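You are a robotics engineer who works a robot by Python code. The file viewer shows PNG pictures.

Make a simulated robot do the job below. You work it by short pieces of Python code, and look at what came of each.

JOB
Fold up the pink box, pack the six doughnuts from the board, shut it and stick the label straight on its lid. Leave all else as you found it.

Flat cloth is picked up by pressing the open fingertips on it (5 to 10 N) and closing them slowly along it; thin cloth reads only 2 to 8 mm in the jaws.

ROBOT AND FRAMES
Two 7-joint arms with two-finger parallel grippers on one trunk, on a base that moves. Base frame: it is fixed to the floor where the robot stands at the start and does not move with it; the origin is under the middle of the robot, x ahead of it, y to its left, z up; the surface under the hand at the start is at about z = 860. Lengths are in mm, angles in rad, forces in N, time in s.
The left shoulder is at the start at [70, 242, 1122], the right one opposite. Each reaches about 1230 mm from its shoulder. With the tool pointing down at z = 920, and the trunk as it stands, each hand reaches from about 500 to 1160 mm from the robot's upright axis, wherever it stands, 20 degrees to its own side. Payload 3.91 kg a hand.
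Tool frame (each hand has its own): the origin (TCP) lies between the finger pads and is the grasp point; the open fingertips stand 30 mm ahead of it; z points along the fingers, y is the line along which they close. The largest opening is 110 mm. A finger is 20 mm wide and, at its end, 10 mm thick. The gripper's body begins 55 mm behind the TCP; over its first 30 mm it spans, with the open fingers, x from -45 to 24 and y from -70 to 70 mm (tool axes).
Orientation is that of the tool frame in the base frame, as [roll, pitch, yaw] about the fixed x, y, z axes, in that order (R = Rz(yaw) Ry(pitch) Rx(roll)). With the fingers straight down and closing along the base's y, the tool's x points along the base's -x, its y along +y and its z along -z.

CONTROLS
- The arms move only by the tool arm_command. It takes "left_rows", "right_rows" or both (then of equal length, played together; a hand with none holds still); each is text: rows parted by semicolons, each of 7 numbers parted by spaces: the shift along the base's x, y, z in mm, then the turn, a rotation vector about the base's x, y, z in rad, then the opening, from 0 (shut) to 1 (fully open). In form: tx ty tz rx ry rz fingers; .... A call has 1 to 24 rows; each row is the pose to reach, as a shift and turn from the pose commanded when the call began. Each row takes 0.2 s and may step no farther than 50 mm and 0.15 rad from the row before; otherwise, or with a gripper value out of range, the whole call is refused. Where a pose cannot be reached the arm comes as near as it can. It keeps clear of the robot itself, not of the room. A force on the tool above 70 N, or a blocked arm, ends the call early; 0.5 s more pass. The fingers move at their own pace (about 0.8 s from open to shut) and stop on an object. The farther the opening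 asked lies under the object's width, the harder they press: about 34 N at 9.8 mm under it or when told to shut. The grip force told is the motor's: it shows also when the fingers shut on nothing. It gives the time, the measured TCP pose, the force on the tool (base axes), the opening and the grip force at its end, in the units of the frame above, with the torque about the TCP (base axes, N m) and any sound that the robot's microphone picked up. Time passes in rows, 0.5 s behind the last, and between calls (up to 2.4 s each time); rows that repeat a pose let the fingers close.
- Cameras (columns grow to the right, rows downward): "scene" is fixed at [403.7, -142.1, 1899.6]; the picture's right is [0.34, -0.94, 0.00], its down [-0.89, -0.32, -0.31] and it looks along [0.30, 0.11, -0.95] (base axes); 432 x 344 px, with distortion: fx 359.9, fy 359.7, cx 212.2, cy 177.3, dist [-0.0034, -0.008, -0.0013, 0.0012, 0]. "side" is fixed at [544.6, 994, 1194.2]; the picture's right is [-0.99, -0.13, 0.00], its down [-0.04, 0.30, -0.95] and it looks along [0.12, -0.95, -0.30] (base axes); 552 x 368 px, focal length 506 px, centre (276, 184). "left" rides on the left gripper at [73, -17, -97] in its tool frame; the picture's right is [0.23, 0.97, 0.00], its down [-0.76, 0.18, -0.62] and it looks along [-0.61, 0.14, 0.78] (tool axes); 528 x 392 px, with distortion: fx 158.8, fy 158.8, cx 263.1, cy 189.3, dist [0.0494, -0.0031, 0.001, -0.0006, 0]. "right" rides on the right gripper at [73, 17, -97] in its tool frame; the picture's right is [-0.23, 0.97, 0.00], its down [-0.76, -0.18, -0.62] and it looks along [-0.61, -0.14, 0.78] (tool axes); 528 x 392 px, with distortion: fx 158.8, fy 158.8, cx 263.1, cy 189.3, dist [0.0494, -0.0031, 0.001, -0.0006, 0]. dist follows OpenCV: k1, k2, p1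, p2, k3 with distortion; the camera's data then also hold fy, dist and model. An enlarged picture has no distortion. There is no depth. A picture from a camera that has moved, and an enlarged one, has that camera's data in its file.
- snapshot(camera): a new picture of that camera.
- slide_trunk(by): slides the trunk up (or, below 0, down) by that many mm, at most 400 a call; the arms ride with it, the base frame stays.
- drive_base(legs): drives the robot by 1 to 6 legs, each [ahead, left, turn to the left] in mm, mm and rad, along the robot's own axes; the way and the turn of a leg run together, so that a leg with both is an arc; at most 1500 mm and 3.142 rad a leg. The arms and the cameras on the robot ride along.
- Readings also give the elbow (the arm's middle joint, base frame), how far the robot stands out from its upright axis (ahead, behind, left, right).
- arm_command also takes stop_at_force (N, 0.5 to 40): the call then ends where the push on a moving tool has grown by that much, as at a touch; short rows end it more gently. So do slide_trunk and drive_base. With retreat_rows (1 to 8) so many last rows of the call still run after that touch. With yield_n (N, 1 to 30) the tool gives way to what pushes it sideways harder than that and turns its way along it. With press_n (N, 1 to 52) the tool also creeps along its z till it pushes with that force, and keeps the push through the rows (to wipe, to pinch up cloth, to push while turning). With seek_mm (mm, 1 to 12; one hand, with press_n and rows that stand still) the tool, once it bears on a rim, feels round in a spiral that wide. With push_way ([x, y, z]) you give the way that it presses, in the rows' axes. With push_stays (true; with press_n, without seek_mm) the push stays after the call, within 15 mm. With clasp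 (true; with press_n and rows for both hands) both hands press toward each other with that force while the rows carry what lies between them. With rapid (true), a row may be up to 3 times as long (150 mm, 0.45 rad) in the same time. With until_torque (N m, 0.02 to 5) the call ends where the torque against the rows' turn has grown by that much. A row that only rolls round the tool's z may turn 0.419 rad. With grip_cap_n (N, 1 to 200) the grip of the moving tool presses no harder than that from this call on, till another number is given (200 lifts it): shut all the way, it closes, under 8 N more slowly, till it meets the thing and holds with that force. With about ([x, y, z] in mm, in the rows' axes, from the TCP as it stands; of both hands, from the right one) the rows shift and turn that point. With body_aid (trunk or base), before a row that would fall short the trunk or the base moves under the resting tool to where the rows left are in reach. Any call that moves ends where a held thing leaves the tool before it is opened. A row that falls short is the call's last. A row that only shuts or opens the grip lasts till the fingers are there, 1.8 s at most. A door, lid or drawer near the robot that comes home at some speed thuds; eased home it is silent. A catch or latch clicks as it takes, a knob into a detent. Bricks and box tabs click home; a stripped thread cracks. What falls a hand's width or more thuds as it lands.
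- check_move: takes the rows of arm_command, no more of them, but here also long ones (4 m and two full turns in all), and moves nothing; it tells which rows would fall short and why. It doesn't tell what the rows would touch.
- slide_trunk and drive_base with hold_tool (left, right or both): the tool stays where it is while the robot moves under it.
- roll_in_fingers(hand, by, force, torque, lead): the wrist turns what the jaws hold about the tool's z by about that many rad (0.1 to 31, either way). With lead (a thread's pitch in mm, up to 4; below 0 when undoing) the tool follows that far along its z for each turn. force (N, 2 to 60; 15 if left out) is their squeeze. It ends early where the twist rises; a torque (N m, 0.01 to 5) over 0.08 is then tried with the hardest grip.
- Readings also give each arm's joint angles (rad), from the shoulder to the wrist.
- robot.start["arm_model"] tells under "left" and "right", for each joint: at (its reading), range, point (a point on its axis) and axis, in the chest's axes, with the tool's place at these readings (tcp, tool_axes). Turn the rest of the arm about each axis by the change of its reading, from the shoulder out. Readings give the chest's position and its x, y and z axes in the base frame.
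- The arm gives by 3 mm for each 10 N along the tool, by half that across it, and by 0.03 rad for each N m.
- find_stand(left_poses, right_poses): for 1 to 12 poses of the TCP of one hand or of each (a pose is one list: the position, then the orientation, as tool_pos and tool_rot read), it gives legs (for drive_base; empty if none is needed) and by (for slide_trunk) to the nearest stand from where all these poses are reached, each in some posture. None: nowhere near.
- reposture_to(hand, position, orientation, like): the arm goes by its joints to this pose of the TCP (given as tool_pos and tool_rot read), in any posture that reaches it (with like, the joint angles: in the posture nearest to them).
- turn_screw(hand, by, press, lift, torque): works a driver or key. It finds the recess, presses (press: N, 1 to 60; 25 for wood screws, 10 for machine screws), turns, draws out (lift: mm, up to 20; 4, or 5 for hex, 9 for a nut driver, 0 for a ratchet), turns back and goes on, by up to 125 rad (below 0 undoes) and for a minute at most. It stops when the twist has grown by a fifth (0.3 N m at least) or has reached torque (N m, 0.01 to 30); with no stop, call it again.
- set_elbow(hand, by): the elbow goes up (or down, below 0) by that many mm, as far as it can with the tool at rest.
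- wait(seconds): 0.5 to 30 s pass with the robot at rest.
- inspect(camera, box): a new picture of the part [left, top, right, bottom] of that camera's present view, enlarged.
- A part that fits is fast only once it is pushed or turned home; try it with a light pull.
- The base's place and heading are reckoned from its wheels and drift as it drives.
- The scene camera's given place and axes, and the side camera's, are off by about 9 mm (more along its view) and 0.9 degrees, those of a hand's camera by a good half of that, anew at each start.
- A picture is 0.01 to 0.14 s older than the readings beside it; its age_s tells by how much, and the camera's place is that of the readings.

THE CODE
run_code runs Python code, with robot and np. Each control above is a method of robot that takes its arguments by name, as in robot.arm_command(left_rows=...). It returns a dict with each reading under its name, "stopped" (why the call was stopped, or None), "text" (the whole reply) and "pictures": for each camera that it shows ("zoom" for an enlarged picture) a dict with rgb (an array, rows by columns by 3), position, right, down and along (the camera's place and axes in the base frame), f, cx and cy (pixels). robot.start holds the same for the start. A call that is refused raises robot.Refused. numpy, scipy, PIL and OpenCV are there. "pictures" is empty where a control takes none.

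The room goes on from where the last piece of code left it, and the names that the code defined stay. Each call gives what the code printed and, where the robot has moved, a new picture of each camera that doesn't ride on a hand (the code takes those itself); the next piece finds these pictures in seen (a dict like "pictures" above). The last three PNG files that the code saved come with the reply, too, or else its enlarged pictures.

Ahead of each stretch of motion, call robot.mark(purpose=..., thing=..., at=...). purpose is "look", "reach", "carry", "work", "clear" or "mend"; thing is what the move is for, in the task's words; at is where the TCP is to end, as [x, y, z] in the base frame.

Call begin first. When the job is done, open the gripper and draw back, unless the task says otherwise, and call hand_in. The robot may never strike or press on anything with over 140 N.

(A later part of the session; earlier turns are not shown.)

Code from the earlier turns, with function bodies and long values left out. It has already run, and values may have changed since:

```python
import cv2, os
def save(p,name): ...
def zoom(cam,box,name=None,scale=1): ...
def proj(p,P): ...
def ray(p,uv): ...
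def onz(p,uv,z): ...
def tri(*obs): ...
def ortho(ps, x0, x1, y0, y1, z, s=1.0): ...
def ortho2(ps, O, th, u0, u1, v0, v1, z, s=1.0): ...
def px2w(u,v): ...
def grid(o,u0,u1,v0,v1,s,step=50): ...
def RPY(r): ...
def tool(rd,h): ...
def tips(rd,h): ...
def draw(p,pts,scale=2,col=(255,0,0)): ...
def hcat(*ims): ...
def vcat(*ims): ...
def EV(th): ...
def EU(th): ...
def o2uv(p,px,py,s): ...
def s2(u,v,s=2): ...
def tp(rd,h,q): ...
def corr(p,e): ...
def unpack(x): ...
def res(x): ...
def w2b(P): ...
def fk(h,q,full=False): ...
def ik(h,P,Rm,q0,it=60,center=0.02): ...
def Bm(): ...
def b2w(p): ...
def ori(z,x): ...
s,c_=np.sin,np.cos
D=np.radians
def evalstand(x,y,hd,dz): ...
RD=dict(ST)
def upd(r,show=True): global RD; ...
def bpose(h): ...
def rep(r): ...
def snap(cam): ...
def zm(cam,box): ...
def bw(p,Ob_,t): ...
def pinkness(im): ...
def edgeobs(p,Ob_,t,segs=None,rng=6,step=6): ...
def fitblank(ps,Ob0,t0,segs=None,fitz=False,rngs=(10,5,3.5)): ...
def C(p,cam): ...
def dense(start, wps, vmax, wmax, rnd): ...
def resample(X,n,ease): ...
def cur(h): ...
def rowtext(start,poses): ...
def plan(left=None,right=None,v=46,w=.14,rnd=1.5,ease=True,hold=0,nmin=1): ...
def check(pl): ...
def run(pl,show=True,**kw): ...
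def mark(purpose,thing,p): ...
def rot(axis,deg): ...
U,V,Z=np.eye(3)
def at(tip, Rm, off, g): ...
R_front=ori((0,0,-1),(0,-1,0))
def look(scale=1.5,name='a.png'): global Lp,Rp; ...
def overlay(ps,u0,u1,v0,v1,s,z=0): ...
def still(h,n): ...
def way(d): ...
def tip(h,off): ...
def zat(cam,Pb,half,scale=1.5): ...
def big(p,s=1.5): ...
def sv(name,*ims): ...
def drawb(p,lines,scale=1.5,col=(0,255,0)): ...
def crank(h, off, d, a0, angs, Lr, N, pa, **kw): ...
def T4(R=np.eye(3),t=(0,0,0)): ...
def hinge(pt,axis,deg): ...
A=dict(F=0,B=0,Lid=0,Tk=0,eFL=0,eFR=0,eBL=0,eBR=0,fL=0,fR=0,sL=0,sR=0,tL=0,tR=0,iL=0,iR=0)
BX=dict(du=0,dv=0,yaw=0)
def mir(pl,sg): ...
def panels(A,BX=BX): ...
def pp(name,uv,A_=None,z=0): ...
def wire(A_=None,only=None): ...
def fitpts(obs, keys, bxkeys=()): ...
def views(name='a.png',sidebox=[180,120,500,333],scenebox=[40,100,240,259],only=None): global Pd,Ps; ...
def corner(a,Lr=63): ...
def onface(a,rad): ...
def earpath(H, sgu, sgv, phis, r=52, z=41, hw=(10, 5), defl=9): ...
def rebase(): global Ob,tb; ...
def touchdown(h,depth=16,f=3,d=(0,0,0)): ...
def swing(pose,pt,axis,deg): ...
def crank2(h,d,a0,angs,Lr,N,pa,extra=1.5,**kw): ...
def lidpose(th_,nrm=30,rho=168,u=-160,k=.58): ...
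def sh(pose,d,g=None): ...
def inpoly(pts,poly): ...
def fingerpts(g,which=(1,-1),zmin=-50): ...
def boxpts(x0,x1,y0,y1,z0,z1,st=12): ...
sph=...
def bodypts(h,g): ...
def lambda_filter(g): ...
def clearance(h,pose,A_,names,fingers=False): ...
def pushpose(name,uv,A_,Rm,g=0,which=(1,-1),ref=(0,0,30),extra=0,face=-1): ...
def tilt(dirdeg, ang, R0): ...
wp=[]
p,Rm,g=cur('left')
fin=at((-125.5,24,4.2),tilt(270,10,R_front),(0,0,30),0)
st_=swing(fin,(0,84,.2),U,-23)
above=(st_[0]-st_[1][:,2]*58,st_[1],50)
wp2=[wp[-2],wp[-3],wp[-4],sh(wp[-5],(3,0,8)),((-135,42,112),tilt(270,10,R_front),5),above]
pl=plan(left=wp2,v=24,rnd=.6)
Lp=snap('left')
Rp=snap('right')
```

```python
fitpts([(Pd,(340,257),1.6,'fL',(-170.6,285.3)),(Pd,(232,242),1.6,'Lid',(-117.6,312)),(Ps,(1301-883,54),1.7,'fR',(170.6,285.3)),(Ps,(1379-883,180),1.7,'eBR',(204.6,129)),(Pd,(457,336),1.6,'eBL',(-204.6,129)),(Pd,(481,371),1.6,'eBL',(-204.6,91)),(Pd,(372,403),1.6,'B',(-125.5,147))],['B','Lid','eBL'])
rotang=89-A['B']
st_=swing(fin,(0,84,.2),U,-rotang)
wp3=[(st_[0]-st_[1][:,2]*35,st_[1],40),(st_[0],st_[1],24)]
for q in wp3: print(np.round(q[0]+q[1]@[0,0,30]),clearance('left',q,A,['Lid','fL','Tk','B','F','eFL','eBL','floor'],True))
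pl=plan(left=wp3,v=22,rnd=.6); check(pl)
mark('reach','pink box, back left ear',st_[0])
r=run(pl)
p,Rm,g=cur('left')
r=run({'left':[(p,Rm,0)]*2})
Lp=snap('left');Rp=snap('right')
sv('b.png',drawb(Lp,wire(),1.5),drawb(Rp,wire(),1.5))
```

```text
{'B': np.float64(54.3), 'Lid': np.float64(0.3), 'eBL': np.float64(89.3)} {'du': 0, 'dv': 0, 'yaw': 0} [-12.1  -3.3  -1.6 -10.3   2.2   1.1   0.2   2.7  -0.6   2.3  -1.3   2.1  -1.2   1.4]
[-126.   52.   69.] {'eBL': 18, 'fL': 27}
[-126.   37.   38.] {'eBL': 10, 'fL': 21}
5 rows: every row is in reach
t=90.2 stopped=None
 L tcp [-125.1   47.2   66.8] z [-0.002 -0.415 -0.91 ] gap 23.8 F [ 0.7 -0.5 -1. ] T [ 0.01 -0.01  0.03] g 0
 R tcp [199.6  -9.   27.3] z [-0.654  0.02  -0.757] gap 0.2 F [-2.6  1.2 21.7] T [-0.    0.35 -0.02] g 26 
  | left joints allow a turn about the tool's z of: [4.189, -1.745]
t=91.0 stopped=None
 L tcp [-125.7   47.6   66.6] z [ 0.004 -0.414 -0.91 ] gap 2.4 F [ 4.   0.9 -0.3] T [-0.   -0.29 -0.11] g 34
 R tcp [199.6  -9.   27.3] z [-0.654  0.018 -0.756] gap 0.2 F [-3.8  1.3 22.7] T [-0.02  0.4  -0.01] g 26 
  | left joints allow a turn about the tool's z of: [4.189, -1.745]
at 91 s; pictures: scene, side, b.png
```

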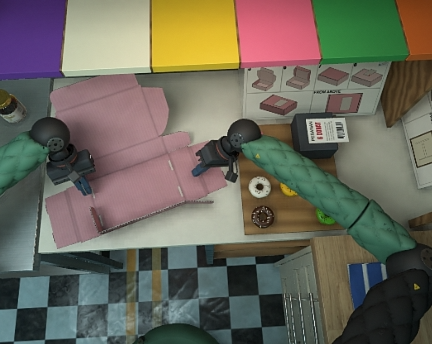

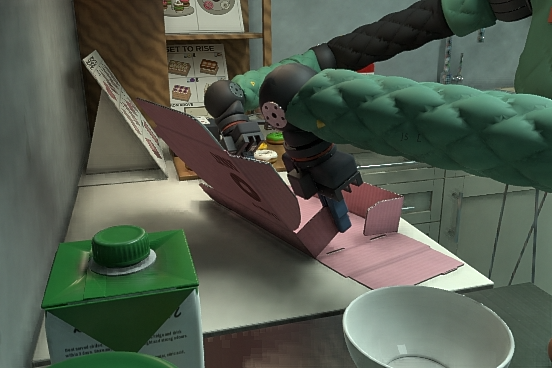

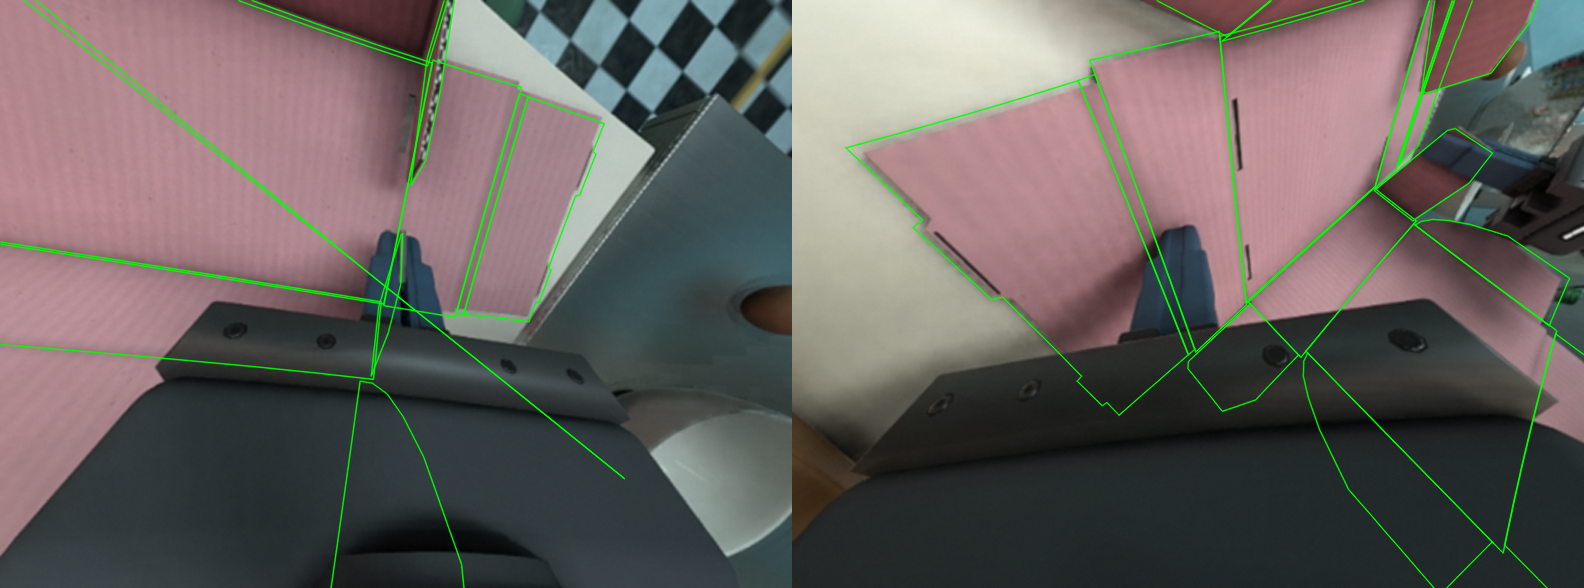

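```python
P0=cur('left')
pl={'left':[swing(P0,(0,84,.2),U,a) for a in (3,9,16,23,29,32.5)]}
mark('work','pink box, back wall',pl['left'][-1][0])
r=run(pl)
print(tip('left',(0,0,30)))
A.update(B=87,Lid=0,eBL=90)
views('a.png',sidebox=[120,30,540,310],scenebox=[20,70,270,269])
Lp=snap('left');Rp=snap('right')
def drawb(p,lines,scale=1.5,col=(0,255,0)):
    im=big(p,scale).copy()
    for ln in lines:
        ln=np.array(ln,float)
        for a,b in zip(ln[:-1],ln[1:]):
            pts=np.array([b2w(a+(b-a)*t) for t in np.linspace(0,1,12)])
            d=pts-p['position']; ok=(d@p['along'])/np.linalg.norm(d,axis=1)>.4
            if ok.sum()<2: continue
            q=(proj(p,pts[ok])+.5)*scale-.5
            if np.abs(q).max()<20000: cv2.polylines(im,[np.round(q*8).astype(np.int32)],False,col,1,cv2.LINE_AA,3)
    return im
sv('b.png',drawb(Lp,wire(),1.5),drawb(Rp,wire(),1.5))
```

```text
t=92.6 stopped=None
 L tcp [-126.2   18.    38.2] z [ 0.002  0.133 -0.991] gap 2.4 F [ 4.1 -0.   0.1] T [-0.02 -0.06 -0.29] g 34
 R tcp [199.4  -9.   27.3] z [-0.654  0.015 -0.757] gap 0.2 F [-3.8  1.2 21.2] T [-0.01  0.4   0.1 ] g 26 
  | left joints allow a turn about the tool's z of: [4.712, -1.745]
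[-126.085   22.018    8.465]
at 93 s; pictures: scene, side, a.png, b.png
```

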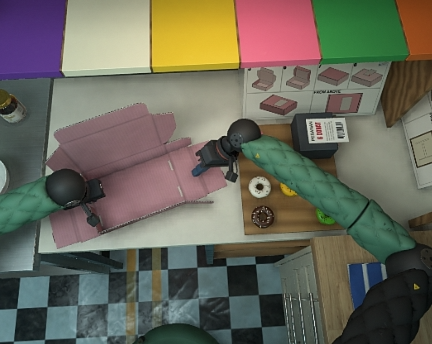

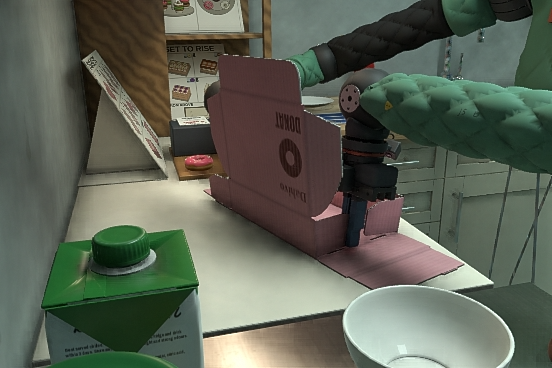

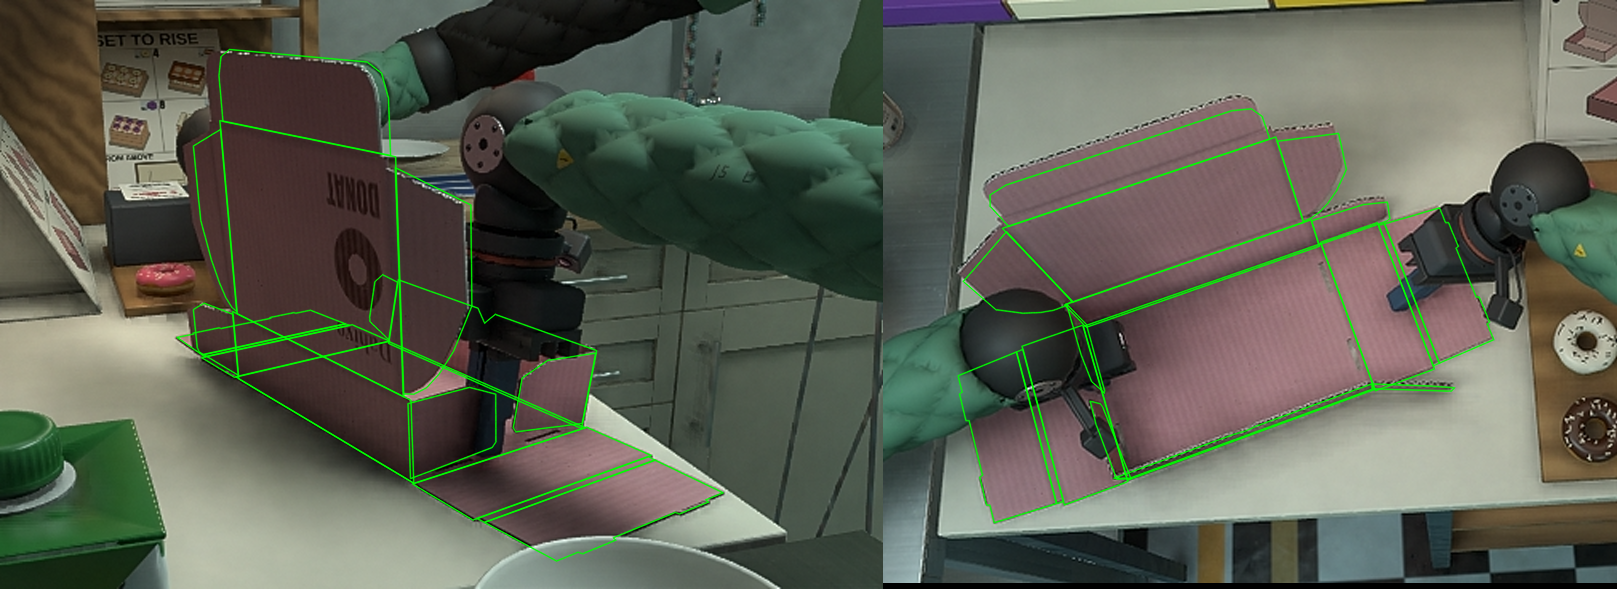

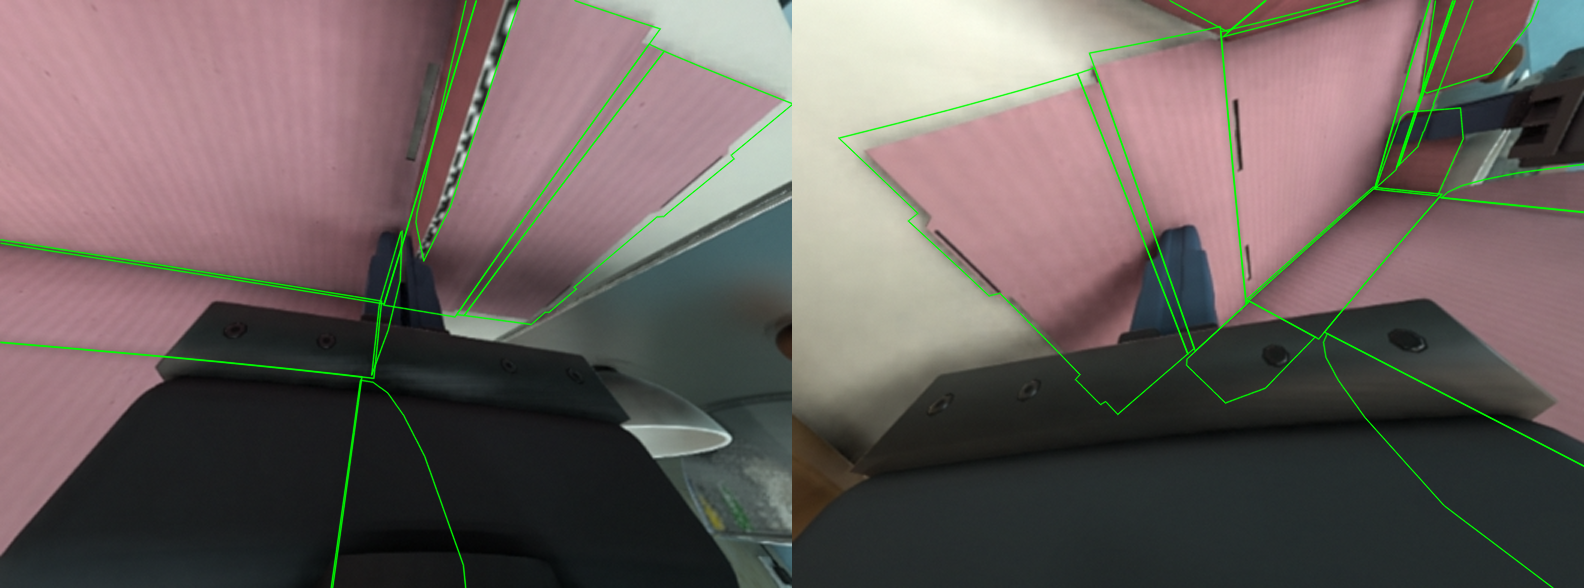

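```python
P0=cur('left')
pl={'left':[swing(P0,(0,84,.2),U,a) for a in (1.2,2.2,2.5,2.5,2.5,2.5,2.5,2.5)]}
mark('work','pink box, hold it down',pl['left'][-1][0])
r=run(pl,press_n=25,push_way=[0,0,-1],push_stays=True)
print(tip('left',(0,0,30)))
A.update(B=89)
views('a.png',sidebox=[120,30,540,310],scenebox=[20,70,270,269])
Lp=snap('left');Rp=snap('right')
sv('b.png',drawb(Lp,wire(),1.5),drawb(Rp,wire(),1.5))
```

```text
t=94.4 stopped=None
 L tcp [-126.1   16.6   33.5] z [-0.     0.196 -0.981] gap 2.4 F [ 1.1 -5.1 25.1] T [ 0.5  -0.05 -0.18] g 34
 R tcp [199.4  -9.1  27.1] z [-0.655  0.019 -0.755] gap 0.2 F [-3.2  0.7 23.5] T [ 0.02  0.38 -0.01] g 26 
  | left joints allow a turn about the tool's z of: [4.712, -1.92]
[-126.139   22.425    4.08 ]
at 94 s; pictures: scene, side, a.png, b.png
```

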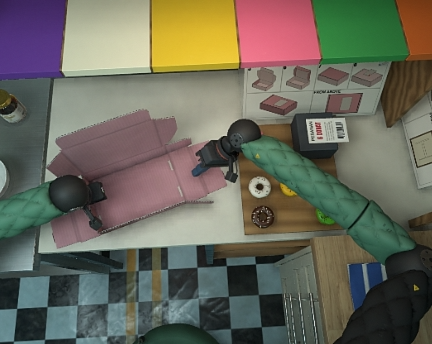

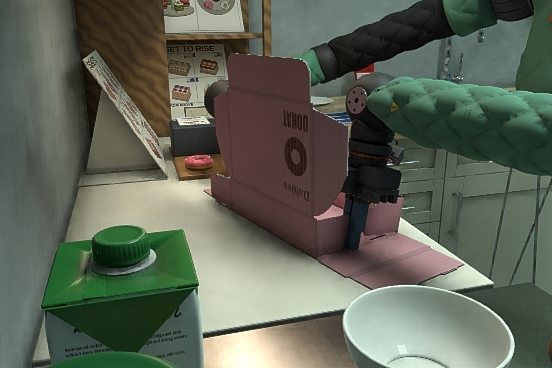

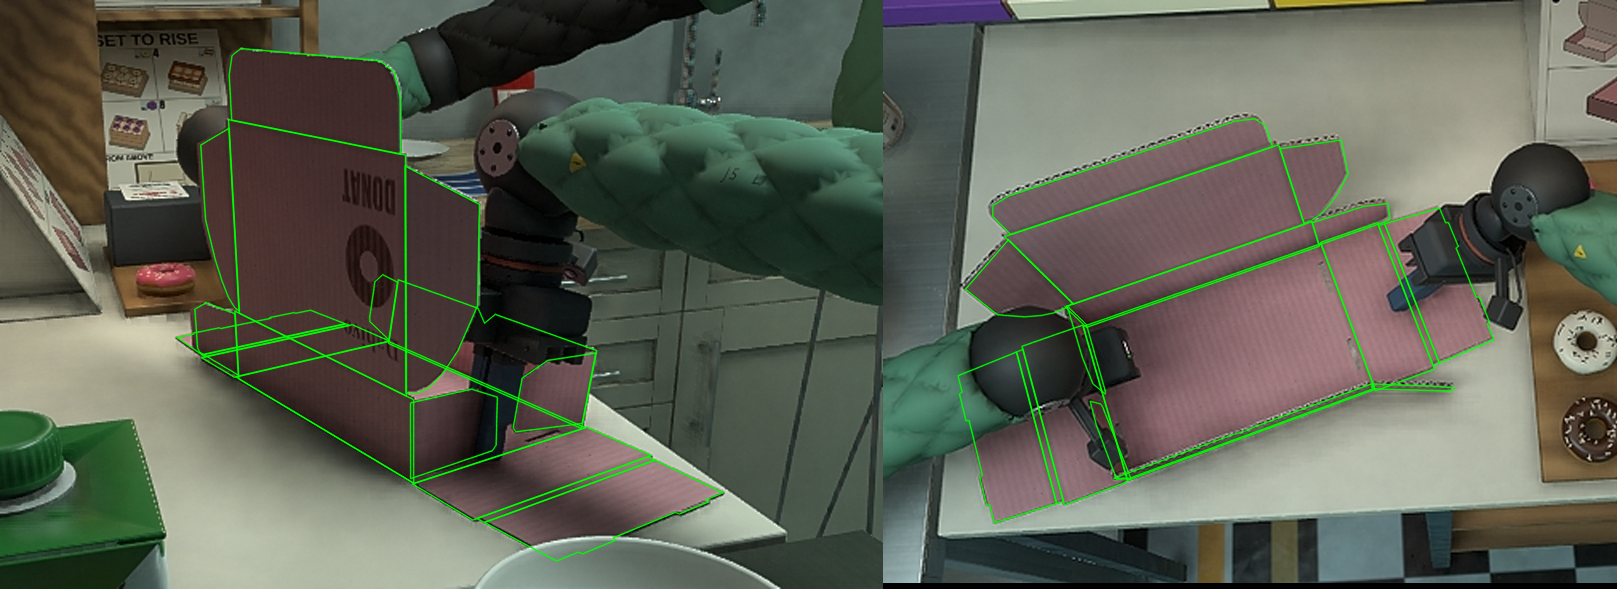

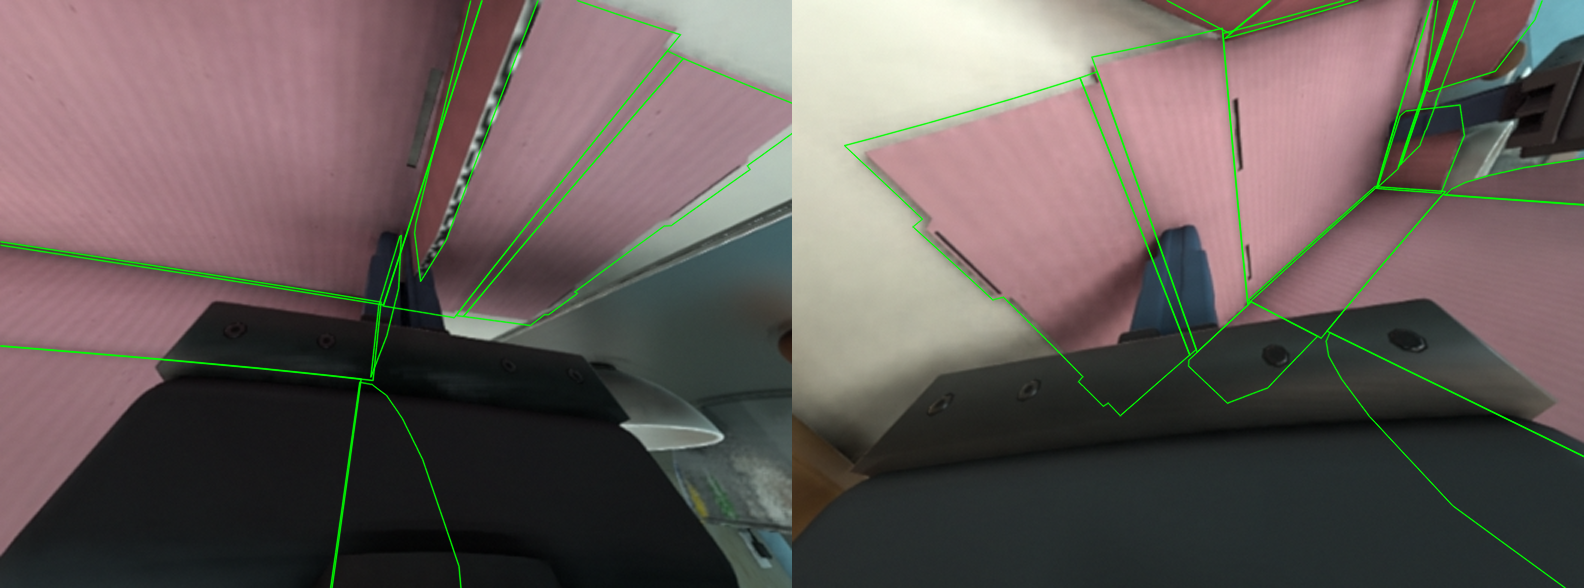

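```python
allp=['Lid','fL','fR','Tk','B','F','eFL','eBL','eFR','eBR','sR','iR','floor']
wpB=[]
for ph,dr,an,b in((0,0,42,32),(20,-12,39,31),(40,-32,35,30),(60,-55,32,30),(80,-75,29,30),(100,-90,26,30),(120,-90,24,30),(140,-90,23,30),(156,-90,22,30),(171,-90,22,30)):
    A_=dict(A,eBR=ph,B=89)
    q=pushpose('eBR',(125.5+48,84+b),A_,tilt(dr,an,R_front)); wpB.append(q)
    print(ph,np.round(q[0]+q[1]@[0,0,30]),clearance('right',q,A_,allp,True))
Rr0=tilt(0,42,R_front)
pre=[at((190,0,45),Rr0,(0,0,30),0),at((200,60,82),Rr0,(0,0,30),0),at((200,108,78),Rr0,(0,0,30),0),sh(wpB[0],(6,10,12))]
pl=plan(right=pre,v=40,rnd=1); check(pl)
for q in pl['right']: print(np.round(q[0]+q[1]@[0,0,30]),clearance('right',sh(q,(-3,0,-5)),A,allp,True))
```

```text
0 [174.  96.  30.] {'eBR': 0, 'fR': 13, 'sR': 24, 'iR': 30}
20 [176.  82.  30.] {'eBR': 0, 'fR': 9, 'sR': 22, 'iR': 27}
40 [174.  67.  29.] {'eBR': 0, 'fR': 25, 'sR': 21, 'iR': 27}
60 [166.  53.  29.] {'eBR': 0, 'sR': 22}
80 [152.  40.  29.] {'floor': 29, 'F': 30, 'eBR': 0, 'sR': 23}
100 [134.  34.  29.] {'floor': 25, 'eBR': 0, 'sR': 25}
120 [115.  35.  29.] {'floor': 25, 'eBR': 0, 'sR': 26}
140 [98. 42. 29.] {'floor': 25, 'eBR': 0}
156 [87. 52. 29.] {'floor': 25, 'B': 22, 'Lid': 29, 'eBR': 0}
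171 [80. 65. 29.] {'floor': 25, 'B': 9, 'Lid': 16, 'eBR': 0, 'fR': 23}
7 rows: every row is in reach
[184.  -5.  20.] {'sR': 9, 'iR': 13}
[191.   8.  48.] {}
[196.  36.  67.] {}
[200.  65.  80.] {'eBR': 23}
[199.  97.  78.] {'eBR': 20}
[188. 107.  57.] {'eBR': 11, 'fR': 25}
[179. 106.  42.] {'eBR': 10, 'fR': 16}
at 94 s; pictures: scene, side
```

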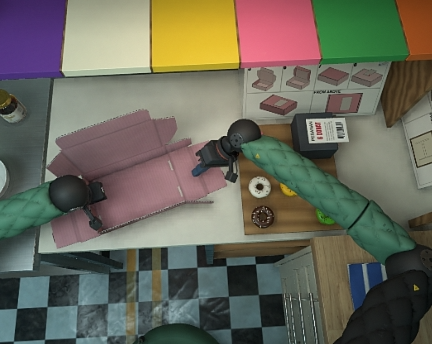

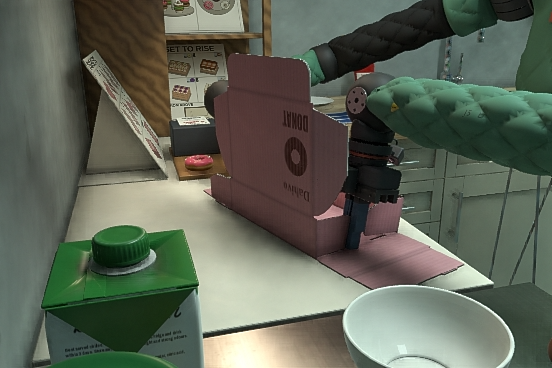

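```python
mark('reach','pink box, back right ear',pl['right'][-1][0])
r=run(pl)
print(tip('right',(0,0,30)))
pl=plan(right=wpB,v=20,w=.12,rnd=.5,hold=1)
mark('work','pink box, back right ear',pl['right'][-1][0])
r=run(pl)
print(tip('right',(0,0,30)))
A.update(eBR=170)
views('a.png',sidebox=[120,30,540,310],scenebox=[20,70,270,269])
Lp=snap('left');Rp=snap('right')
sv('b.png',drawb(Lp,wire(),1.5),drawb(Rp,wire(),1.5))
```

```text
t=96.4 stopped=None
 L tcp [-126.1   16.6   33.5] z [-0.     0.196 -0.981] gap 2.0 F [ 0.7 -4.1 23.1] T [ 0.4  -0.03 -0.19] g 34
 R tcp [197.9 106.7  54.8] z [-0.659 -0.003 -0.752] gap 0.2 F [ 0.3  0.2 -0.5] T [ 0.01  0.   -0.03] g 27 
  | right joints allow a turn about the tool's z of: [6.283, -0.175]
[178.108 106.645  32.238]
t=99.6 stopped=None
 L tcp [-126.1   16.7   33.5] z [ 0.001  0.194 -0.981] gap 2.0 F [ 0.6 -4.6 24.7] T [ 0.48 -0.05 -0.12] g 34
 R tcp [81.9 54.8 59.4] z [-0.002  0.369 -0.929] gap 0.2 F [-0.5 -0.4 -0.5] T [-0.04 -0.02  0.01] g 26 
  | right joints allow a turn about the tool's z of: [5.76, -1.047]
[81.855 65.846 31.518]
at 100 s; pictures: scene, side, a.png, b.png
```

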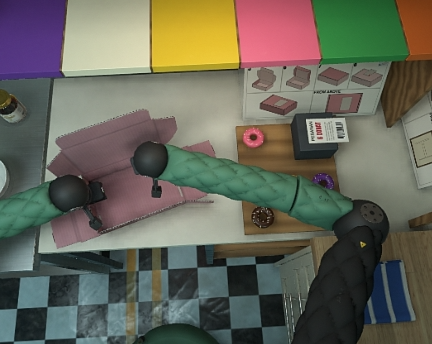

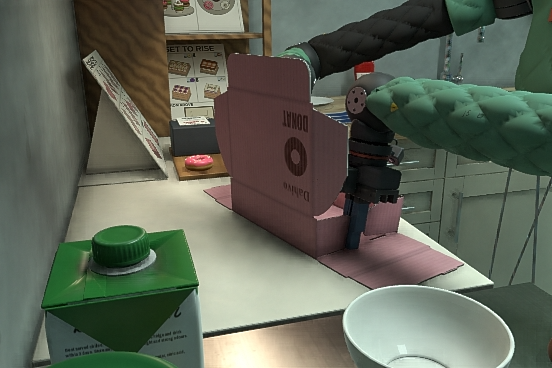

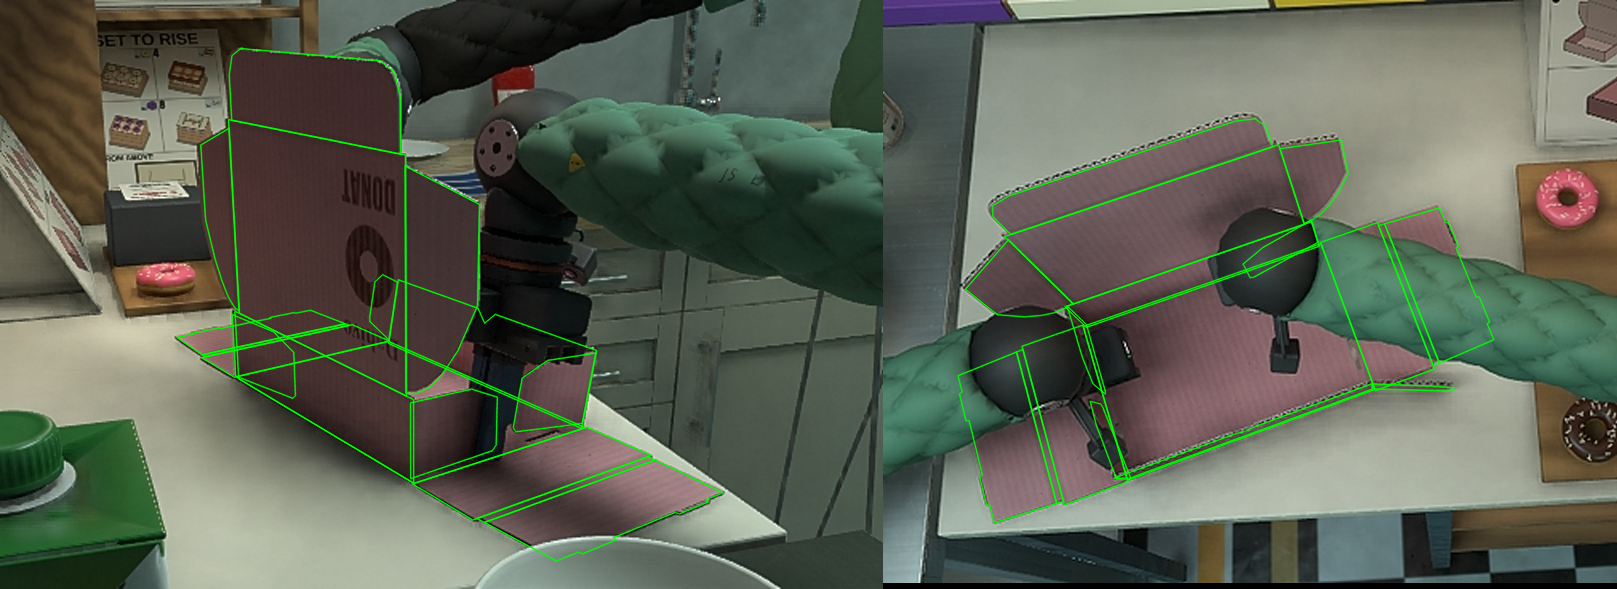

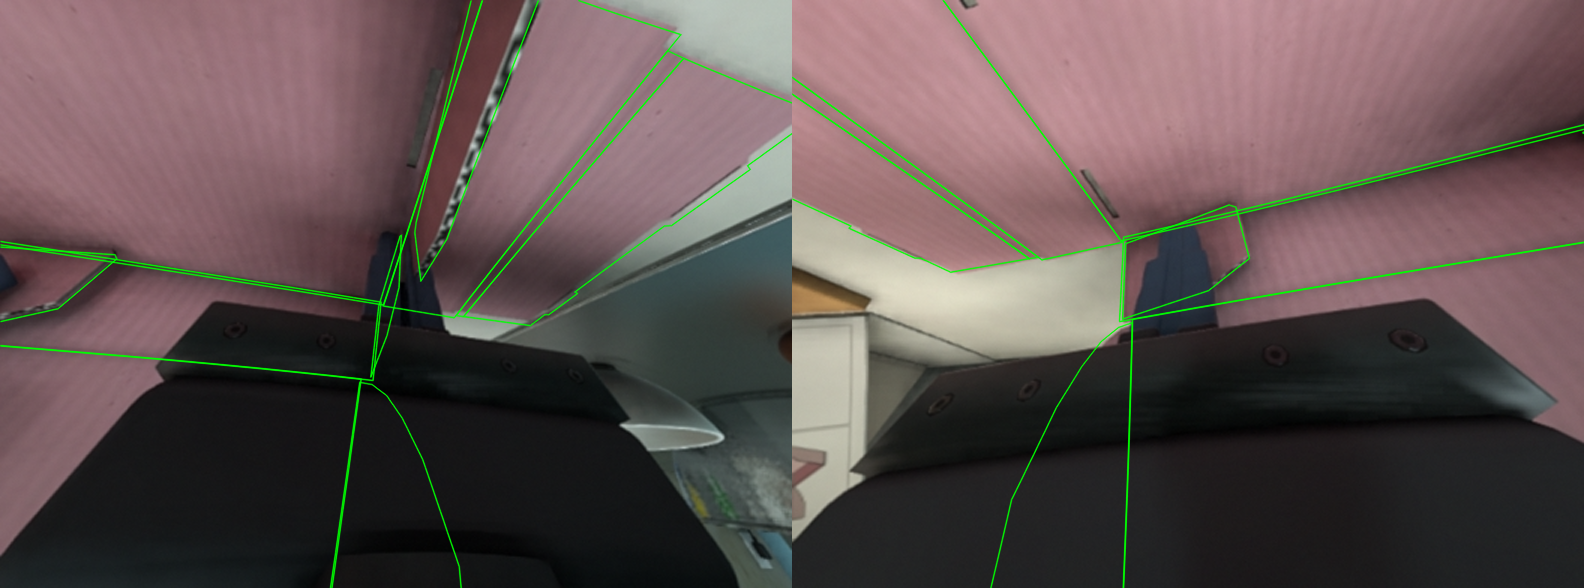

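```python
A.update(eBR=89,F=82)
wpF=[]
for ph,dr,an,b in((-22,0,0,36),(0,0,0,36),(22,0,0,36),(45,0,0,35),(68,45,2,34),(90,60,4,33),(110,90,6,32),(130,90,9,31),(150,90,11,30),(164,90,12,30),(174,90,12,30)):
    A_=dict(A,eFR=ph,F=82+4*c_(D(ph)))
    q=pushpose('eFR',(125.5+48,-84-b),A_,tilt(dr,an,R_front)); wpF.append(q)
    print(ph,np.round(q[0]+q[1]@[0,0,30]),clearance('right',q,A_,allp,True))
trav=[wpB[-2],wpB[-3],wpB[-4],sh(wpB[-5],(0,0,6)),at((150,15,62),tilt(-80,18,R_front),(0,0,30),0),at((172,-70,82),tilt(-80,5,R_front),(0,0,30),0),at((168,-128,78),R_front,(0,0,30),0),sh(wpF[0],(0,-8,6))]
pl=plan(right=trav,v=34,rnd=.8); check(pl)
for q in pl['right'][3:]: print(np.round(q[0]+q[1]@[0,0,30]),clearance('right',q,A,allp,True))
mark('reach','pink box, front right ear',pl['right'][-1][0])
r=run(pl)
Rp=snap('right'); views('a.png',sidebox=[120,30,540,310],scenebox=[20,70,270,269])
sv('b.png',drawb(Rp,wire(),1.5))
```

```text
-22 [ 164. -119.   32.] {'F': 30, 'eFR': 0}
0 [173. -99.  34.] {'eFR': 0}
22 [177. -86.  34.] {'eFR': 0}
45 [175. -68.  35.] {'eFR': 0}
68 [163. -51.  36.] {'eFR': 0}
90 [142. -41.  38.] {'eFR': 0}
110 [126. -39.  38.] {'eFR': 0}
130 [106. -44.  38.] {'eFR': 0}
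150 [ 91. -54.  35.] {'F': 26, 'eFR': 0}
164 [ 83. -65.  33.] {'F': 15, 'eFR': 0}
174 [ 79. -74.  31.] {'floor': 29, 'F': 6, 'eFR': 0}
10 rows: every row is in reach
[152.   6.  64.] {'eBR': 21}
[161. -27.  72.] {}
[170. -61.  80.] {}
[170. -95.  80.] {'eFR': 25}
[ 168. -125.   74.] {'eFR': 21}
[ 165. -128.   49.] {'eFR': 4}
[ 164. -127.   38.] {'eFR': 4}
t=102.0 stopped=None
 L tcp [-126.1   16.8   33.5] z [-0.     0.194 -0.981] gap 2.0 F [ 0.5 -4.4 24.3] T [ 0.4  -0.03 -0.16] g 34
 R tcp [ 165.6 -130.3   65.6] z [ 0.001  0.001 -1.   ] gap 0.2 F [ 0.8 -0.7 -1.1] T [ 0.01  0.02 -0.02] g 27 
  | right joints allow a turn about the tool's z of: [5.411, -0.873]
at 102 s; pictures: scene, side, a.png, b.png
```

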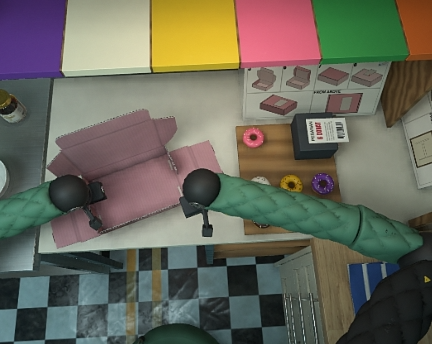

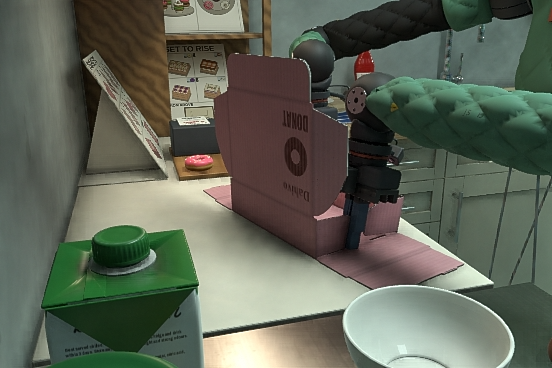

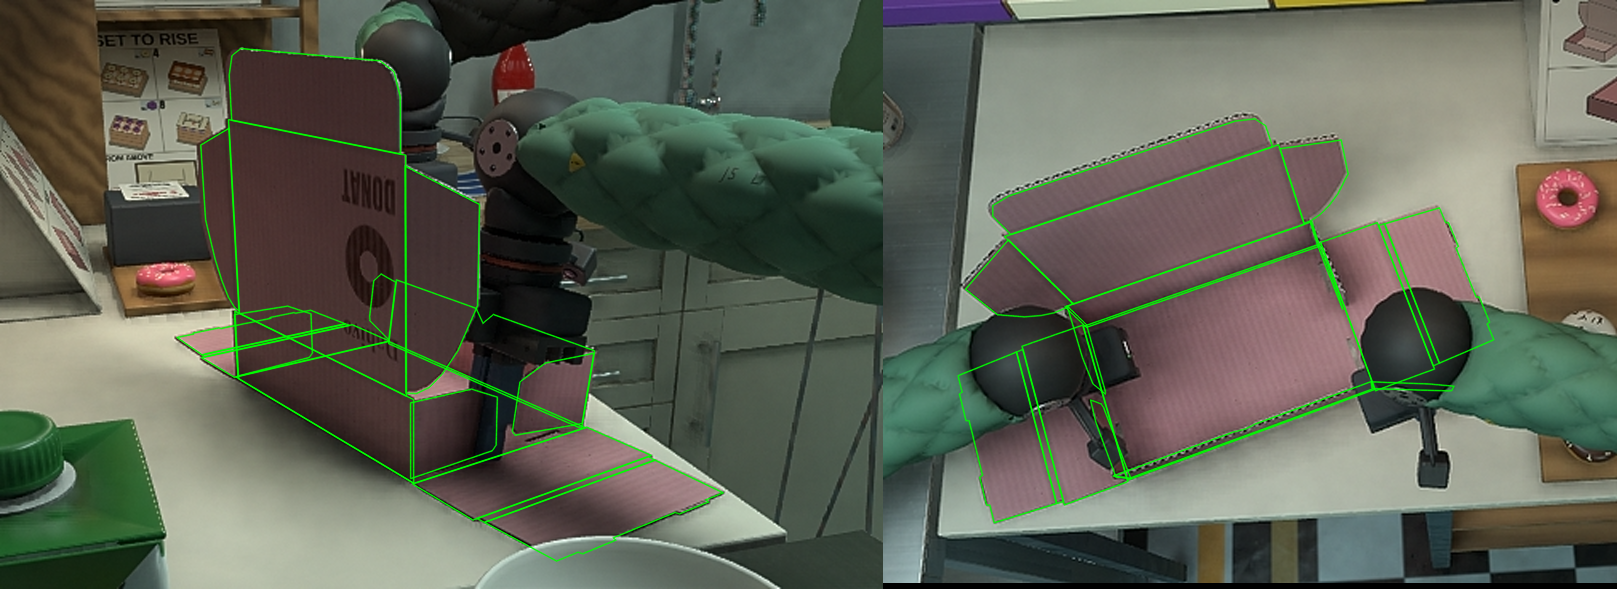

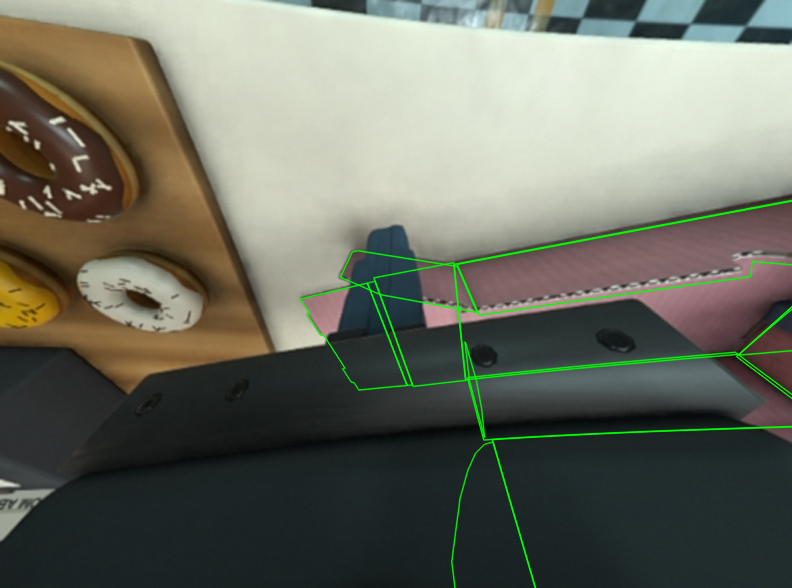

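```python
pl=plan(right=wpF,v=20,w=.12,rnd=.5,hold=1)
mark('work','pink box, front right ear',pl['right'][-1][0])
r=run(pl)
print(tip('right',(0,0,30)))
A.update(eFR=172,F=79)
Rp=snap('right'); Lp=snap('left'); sv('c.png',drawb(Lp,wire(),1.5),drawb(Rp,wire(),1.5))
RRs=rot(V,2.5)@R_front; offR=(0,-55,30)
pre=at((264,-5,5),RRs,offR,110)
trav=[wpF[-2],wpF[-3],wpF[-4],sh(wpF[-5],(0,0,6)),at((150,-35,60),R_front,(0,0,30),0),((195,-15,85),R_front,50),(pre[0]+[0,0,22],RRs,110),pre]
A.update(eFR=89,F=81)
pl=plan(right=trav,v=30,rnd=.8); check(pl)
for q in pl['right'][3:]: print(np.round(q[0]+q[1]@[0,0,30]),round(q[2]),clearance('right',q,A,allp,True))
mark('reach','pink box, right side wall',pl['right'][-1][0])
r=run(pl)
print(tip('right',offR))
Rp=snap('right'); views('a.png',sidebox=[120,30,540,310],scenebox=[20,70,270,269])
sv('b.png',drawb(Rp,wire(),1.5))
```

```text
t=104.9 stopped=None
 L tcp [-125.9   16.9   33.5] z [-0.     0.194 -0.981] gap 2.0 F [ 2.  -3.6 24.3] T [ 0.4  -0.03 -0.07] g 34
 R tcp [ 78.5 -65.7  60.6] z [ 0.001 -0.207 -0.978] gap 0.2 F [-0.2  0.4  1. ] T [-0.01 -0.   -0.03] g 26 
  | right joints allow a turn about the tool's z of: [5.236, -0.873]
[ 78.56  -71.923  31.247]
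9 rows: every row is in reach
[159. -31.  59.] 10 {'eFR': 16}
[185. -19.  56.] 39 {'eFR': 27}
[199. -12.  47.] 69 {'eFR': 24, 'eBR': 28}
[206.  -7.  34.] 98 {'eFR': 14, 'eBR': 19}
[209.  -5.  18.] 110 {'floor': 26, 'eFR': 11, 'eBR': 11, 'sR': 20, 'iR': 16}
[209.  -5.   7.] 110 {'floor': 19, 'eFR': 11, 'eBR': 11, 'sR': 10, 'iR': 7}
t=107.1 stopped=None
 L tcp [-125.9   17.    33.5] z [-0.     0.194 -0.981] gap 2.0 F [ 2.4 -2.3 24.1] T [ 0.53 -0.03 -0.03] g 34
 R tcp [210.8  -5.2  39.7] z [-0.043 -0.    -0.999] gap 110.1 F [-0.1  0.5 -0.5] T [-0.01 -0.    0.03] g 0 
  | right joints allow a turn about the tool's z of: [5.585, -0.524]
[264.464  -4.995   7.385]
at 107 s; pictures: scene, side, c.png, a.png, b.png
```

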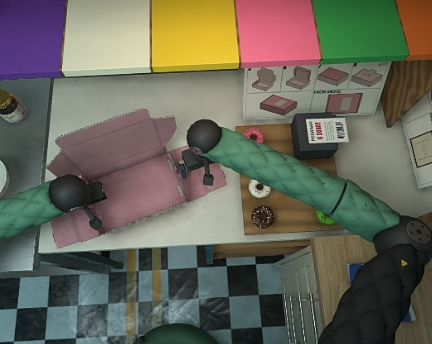

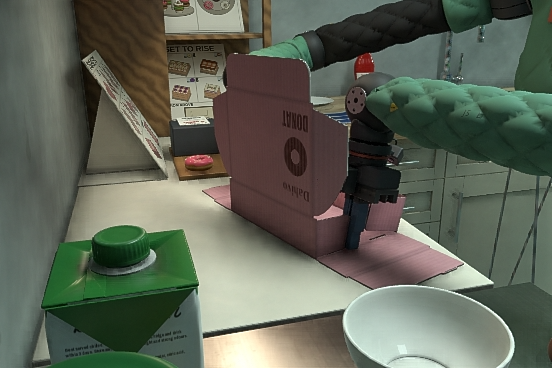

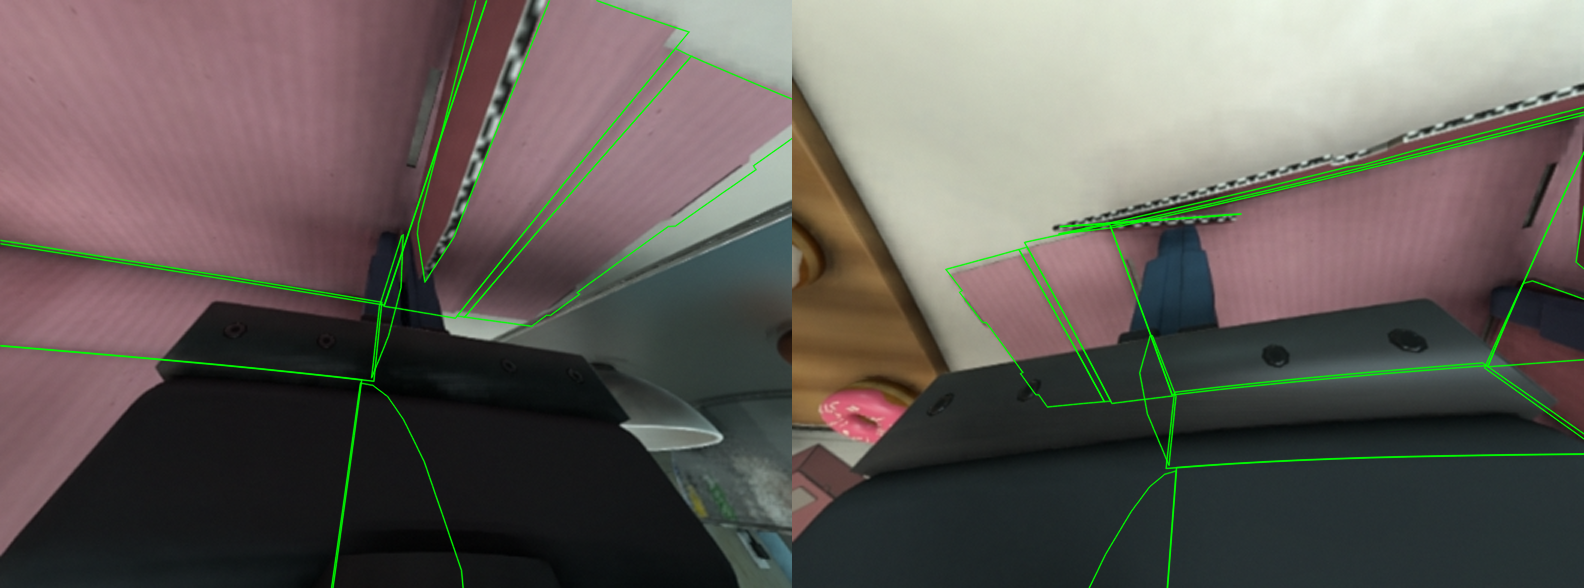

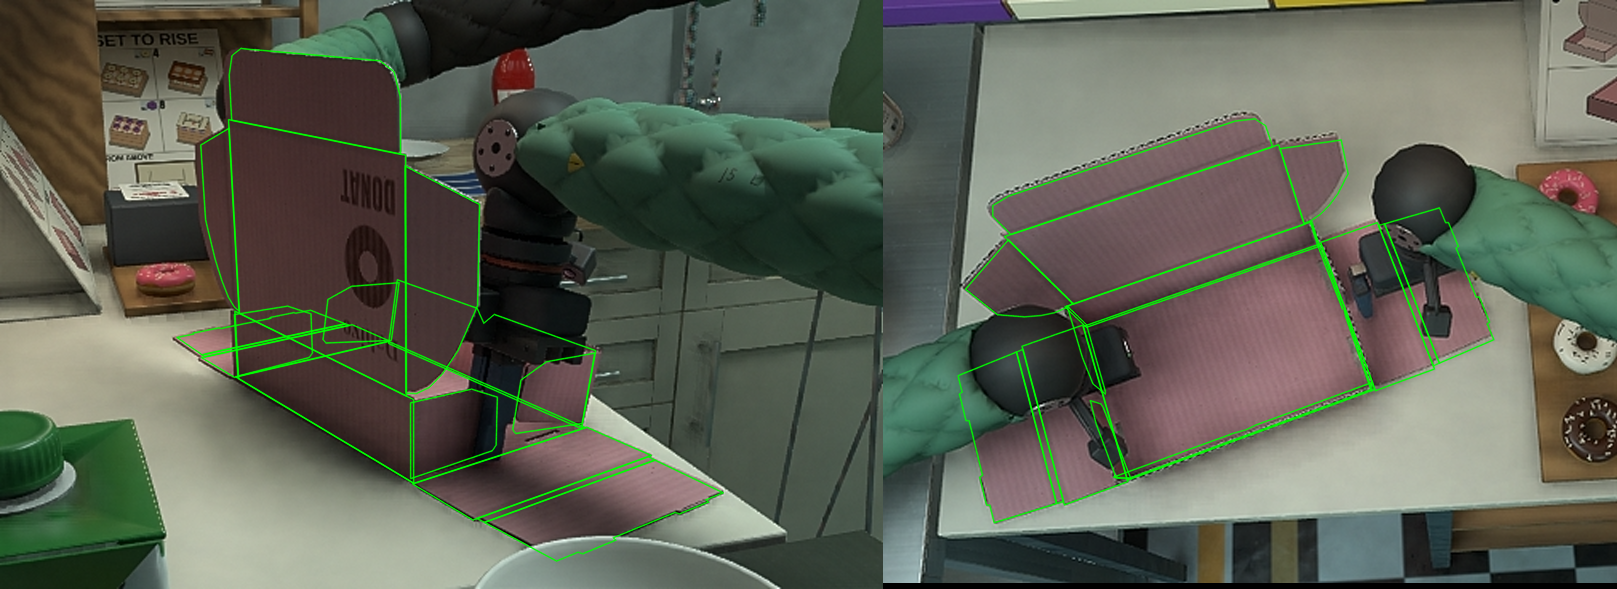

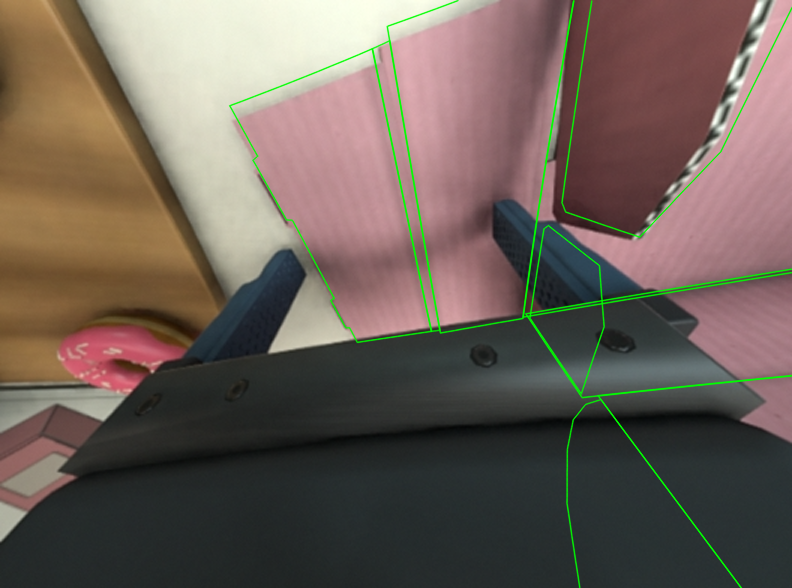

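```python
mark('reach','pink box, right side wall',cur('right')[0]+[0,0,-8])
r=touchdown('right',15,3)
print(tip('right',offR),tip('right',(0,55,30)))
p,Rm,g=cur('right'); gapu=257-tip('right',offR)[0]
mark('work','pink box, right side wall',p+[gapu,0,0])
r=run({'right':[(p+np.array([gapu*d,0,-.6]),Rm,g) for d in (.4,.8,1,1,1,1,1)]},press_n=10,push_way=way((-1,0,0)))
t=tip('right',offR); print(t); T_0=t.copy()
if (Bm().T@np.array(RD['right_force']))[0]>6:
    mark('work','pink box, right side wall',cur('right')[0]+[-4,0,20])
    r=crank2('right',-U,0,(3,7,12,18),63,10,5,extra=1)
    t=tip('right',offR); print(t,t-T_0)
sv('a.png',big(zat('right',t,110)),big(zat('side',t,60)))
Rp=snap('right'); sv('b.png',drawb(Rp,wire(),1.5))
```

```text
t=108.6 stopped=stopped in row 5 (right hand): the force on the tool changed by as much as was asked; the commanded pose now lies on the row's line, as far along as the tool got
 L tcp [-125.9   17.    33.5] z [-0.     0.194 -0.981] gap 2.0 F [ 1.  -3.3 23.4] T [ 0.4  -0.   -0.03] g 34
 R tcp [208.5  -7.9  31.6] z [-0.04  -0.001 -0.999] gap 110.1 F [-0.9  0.3 -0.1] T [-0.   -0.09  0.03] g 0 
  | right joints allow a turn about the tool's z of: [5.585, -0.524] | stopped in row 5 (right hand): the force on the tool changed by as much as was asked; the commanded pose now lies on the row's line, as far along as the tool got
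[262.268  -7.751  -0.554] [152.355  -8.183   3.801]
t=110.1 stopped=None
 L tcp [-125.1   16.8   32.4] z [-0.     0.195 -0.981] gap 2.0 F [-1.  -2.6 24.6] T [ 0.36 -0.01 -0.1 ] g 33
 R tcp [205.2  -6.7  29.2] z [-0.03  -0.003 -1.   ] gap 110.1 F [10.7 -0.8  0.6] T [ 0.01 -0.31 -0.02] g 0 
  | right joints allow a turn about the tool's z of: [5.585, -0.524]
[259.312  -6.708  -2.414]
t=111.3 stopped=None
 L tcp [-125.4   17.    32.4] z [ 0.002  0.196 -0.981] gap 2.0 F [-2.3 -1.6 24.7] T [ 0.38 -0.07 -0.09] g 34
 R tcp [202.1  -5.9  50.4] z [-0.028 -0.004 -1.   ] gap 110.1 F [10.7 -0.8  1.3] T [-0.02 -0.43  0.01] g 0 
  | right joints allow a turn about the tool's z of: [5.585, -0.524]
[256.204  -6.017  18.894] [-3.108  0.692 21.308]
at 111 s; pictures: scene, side, a.png, b.png
```

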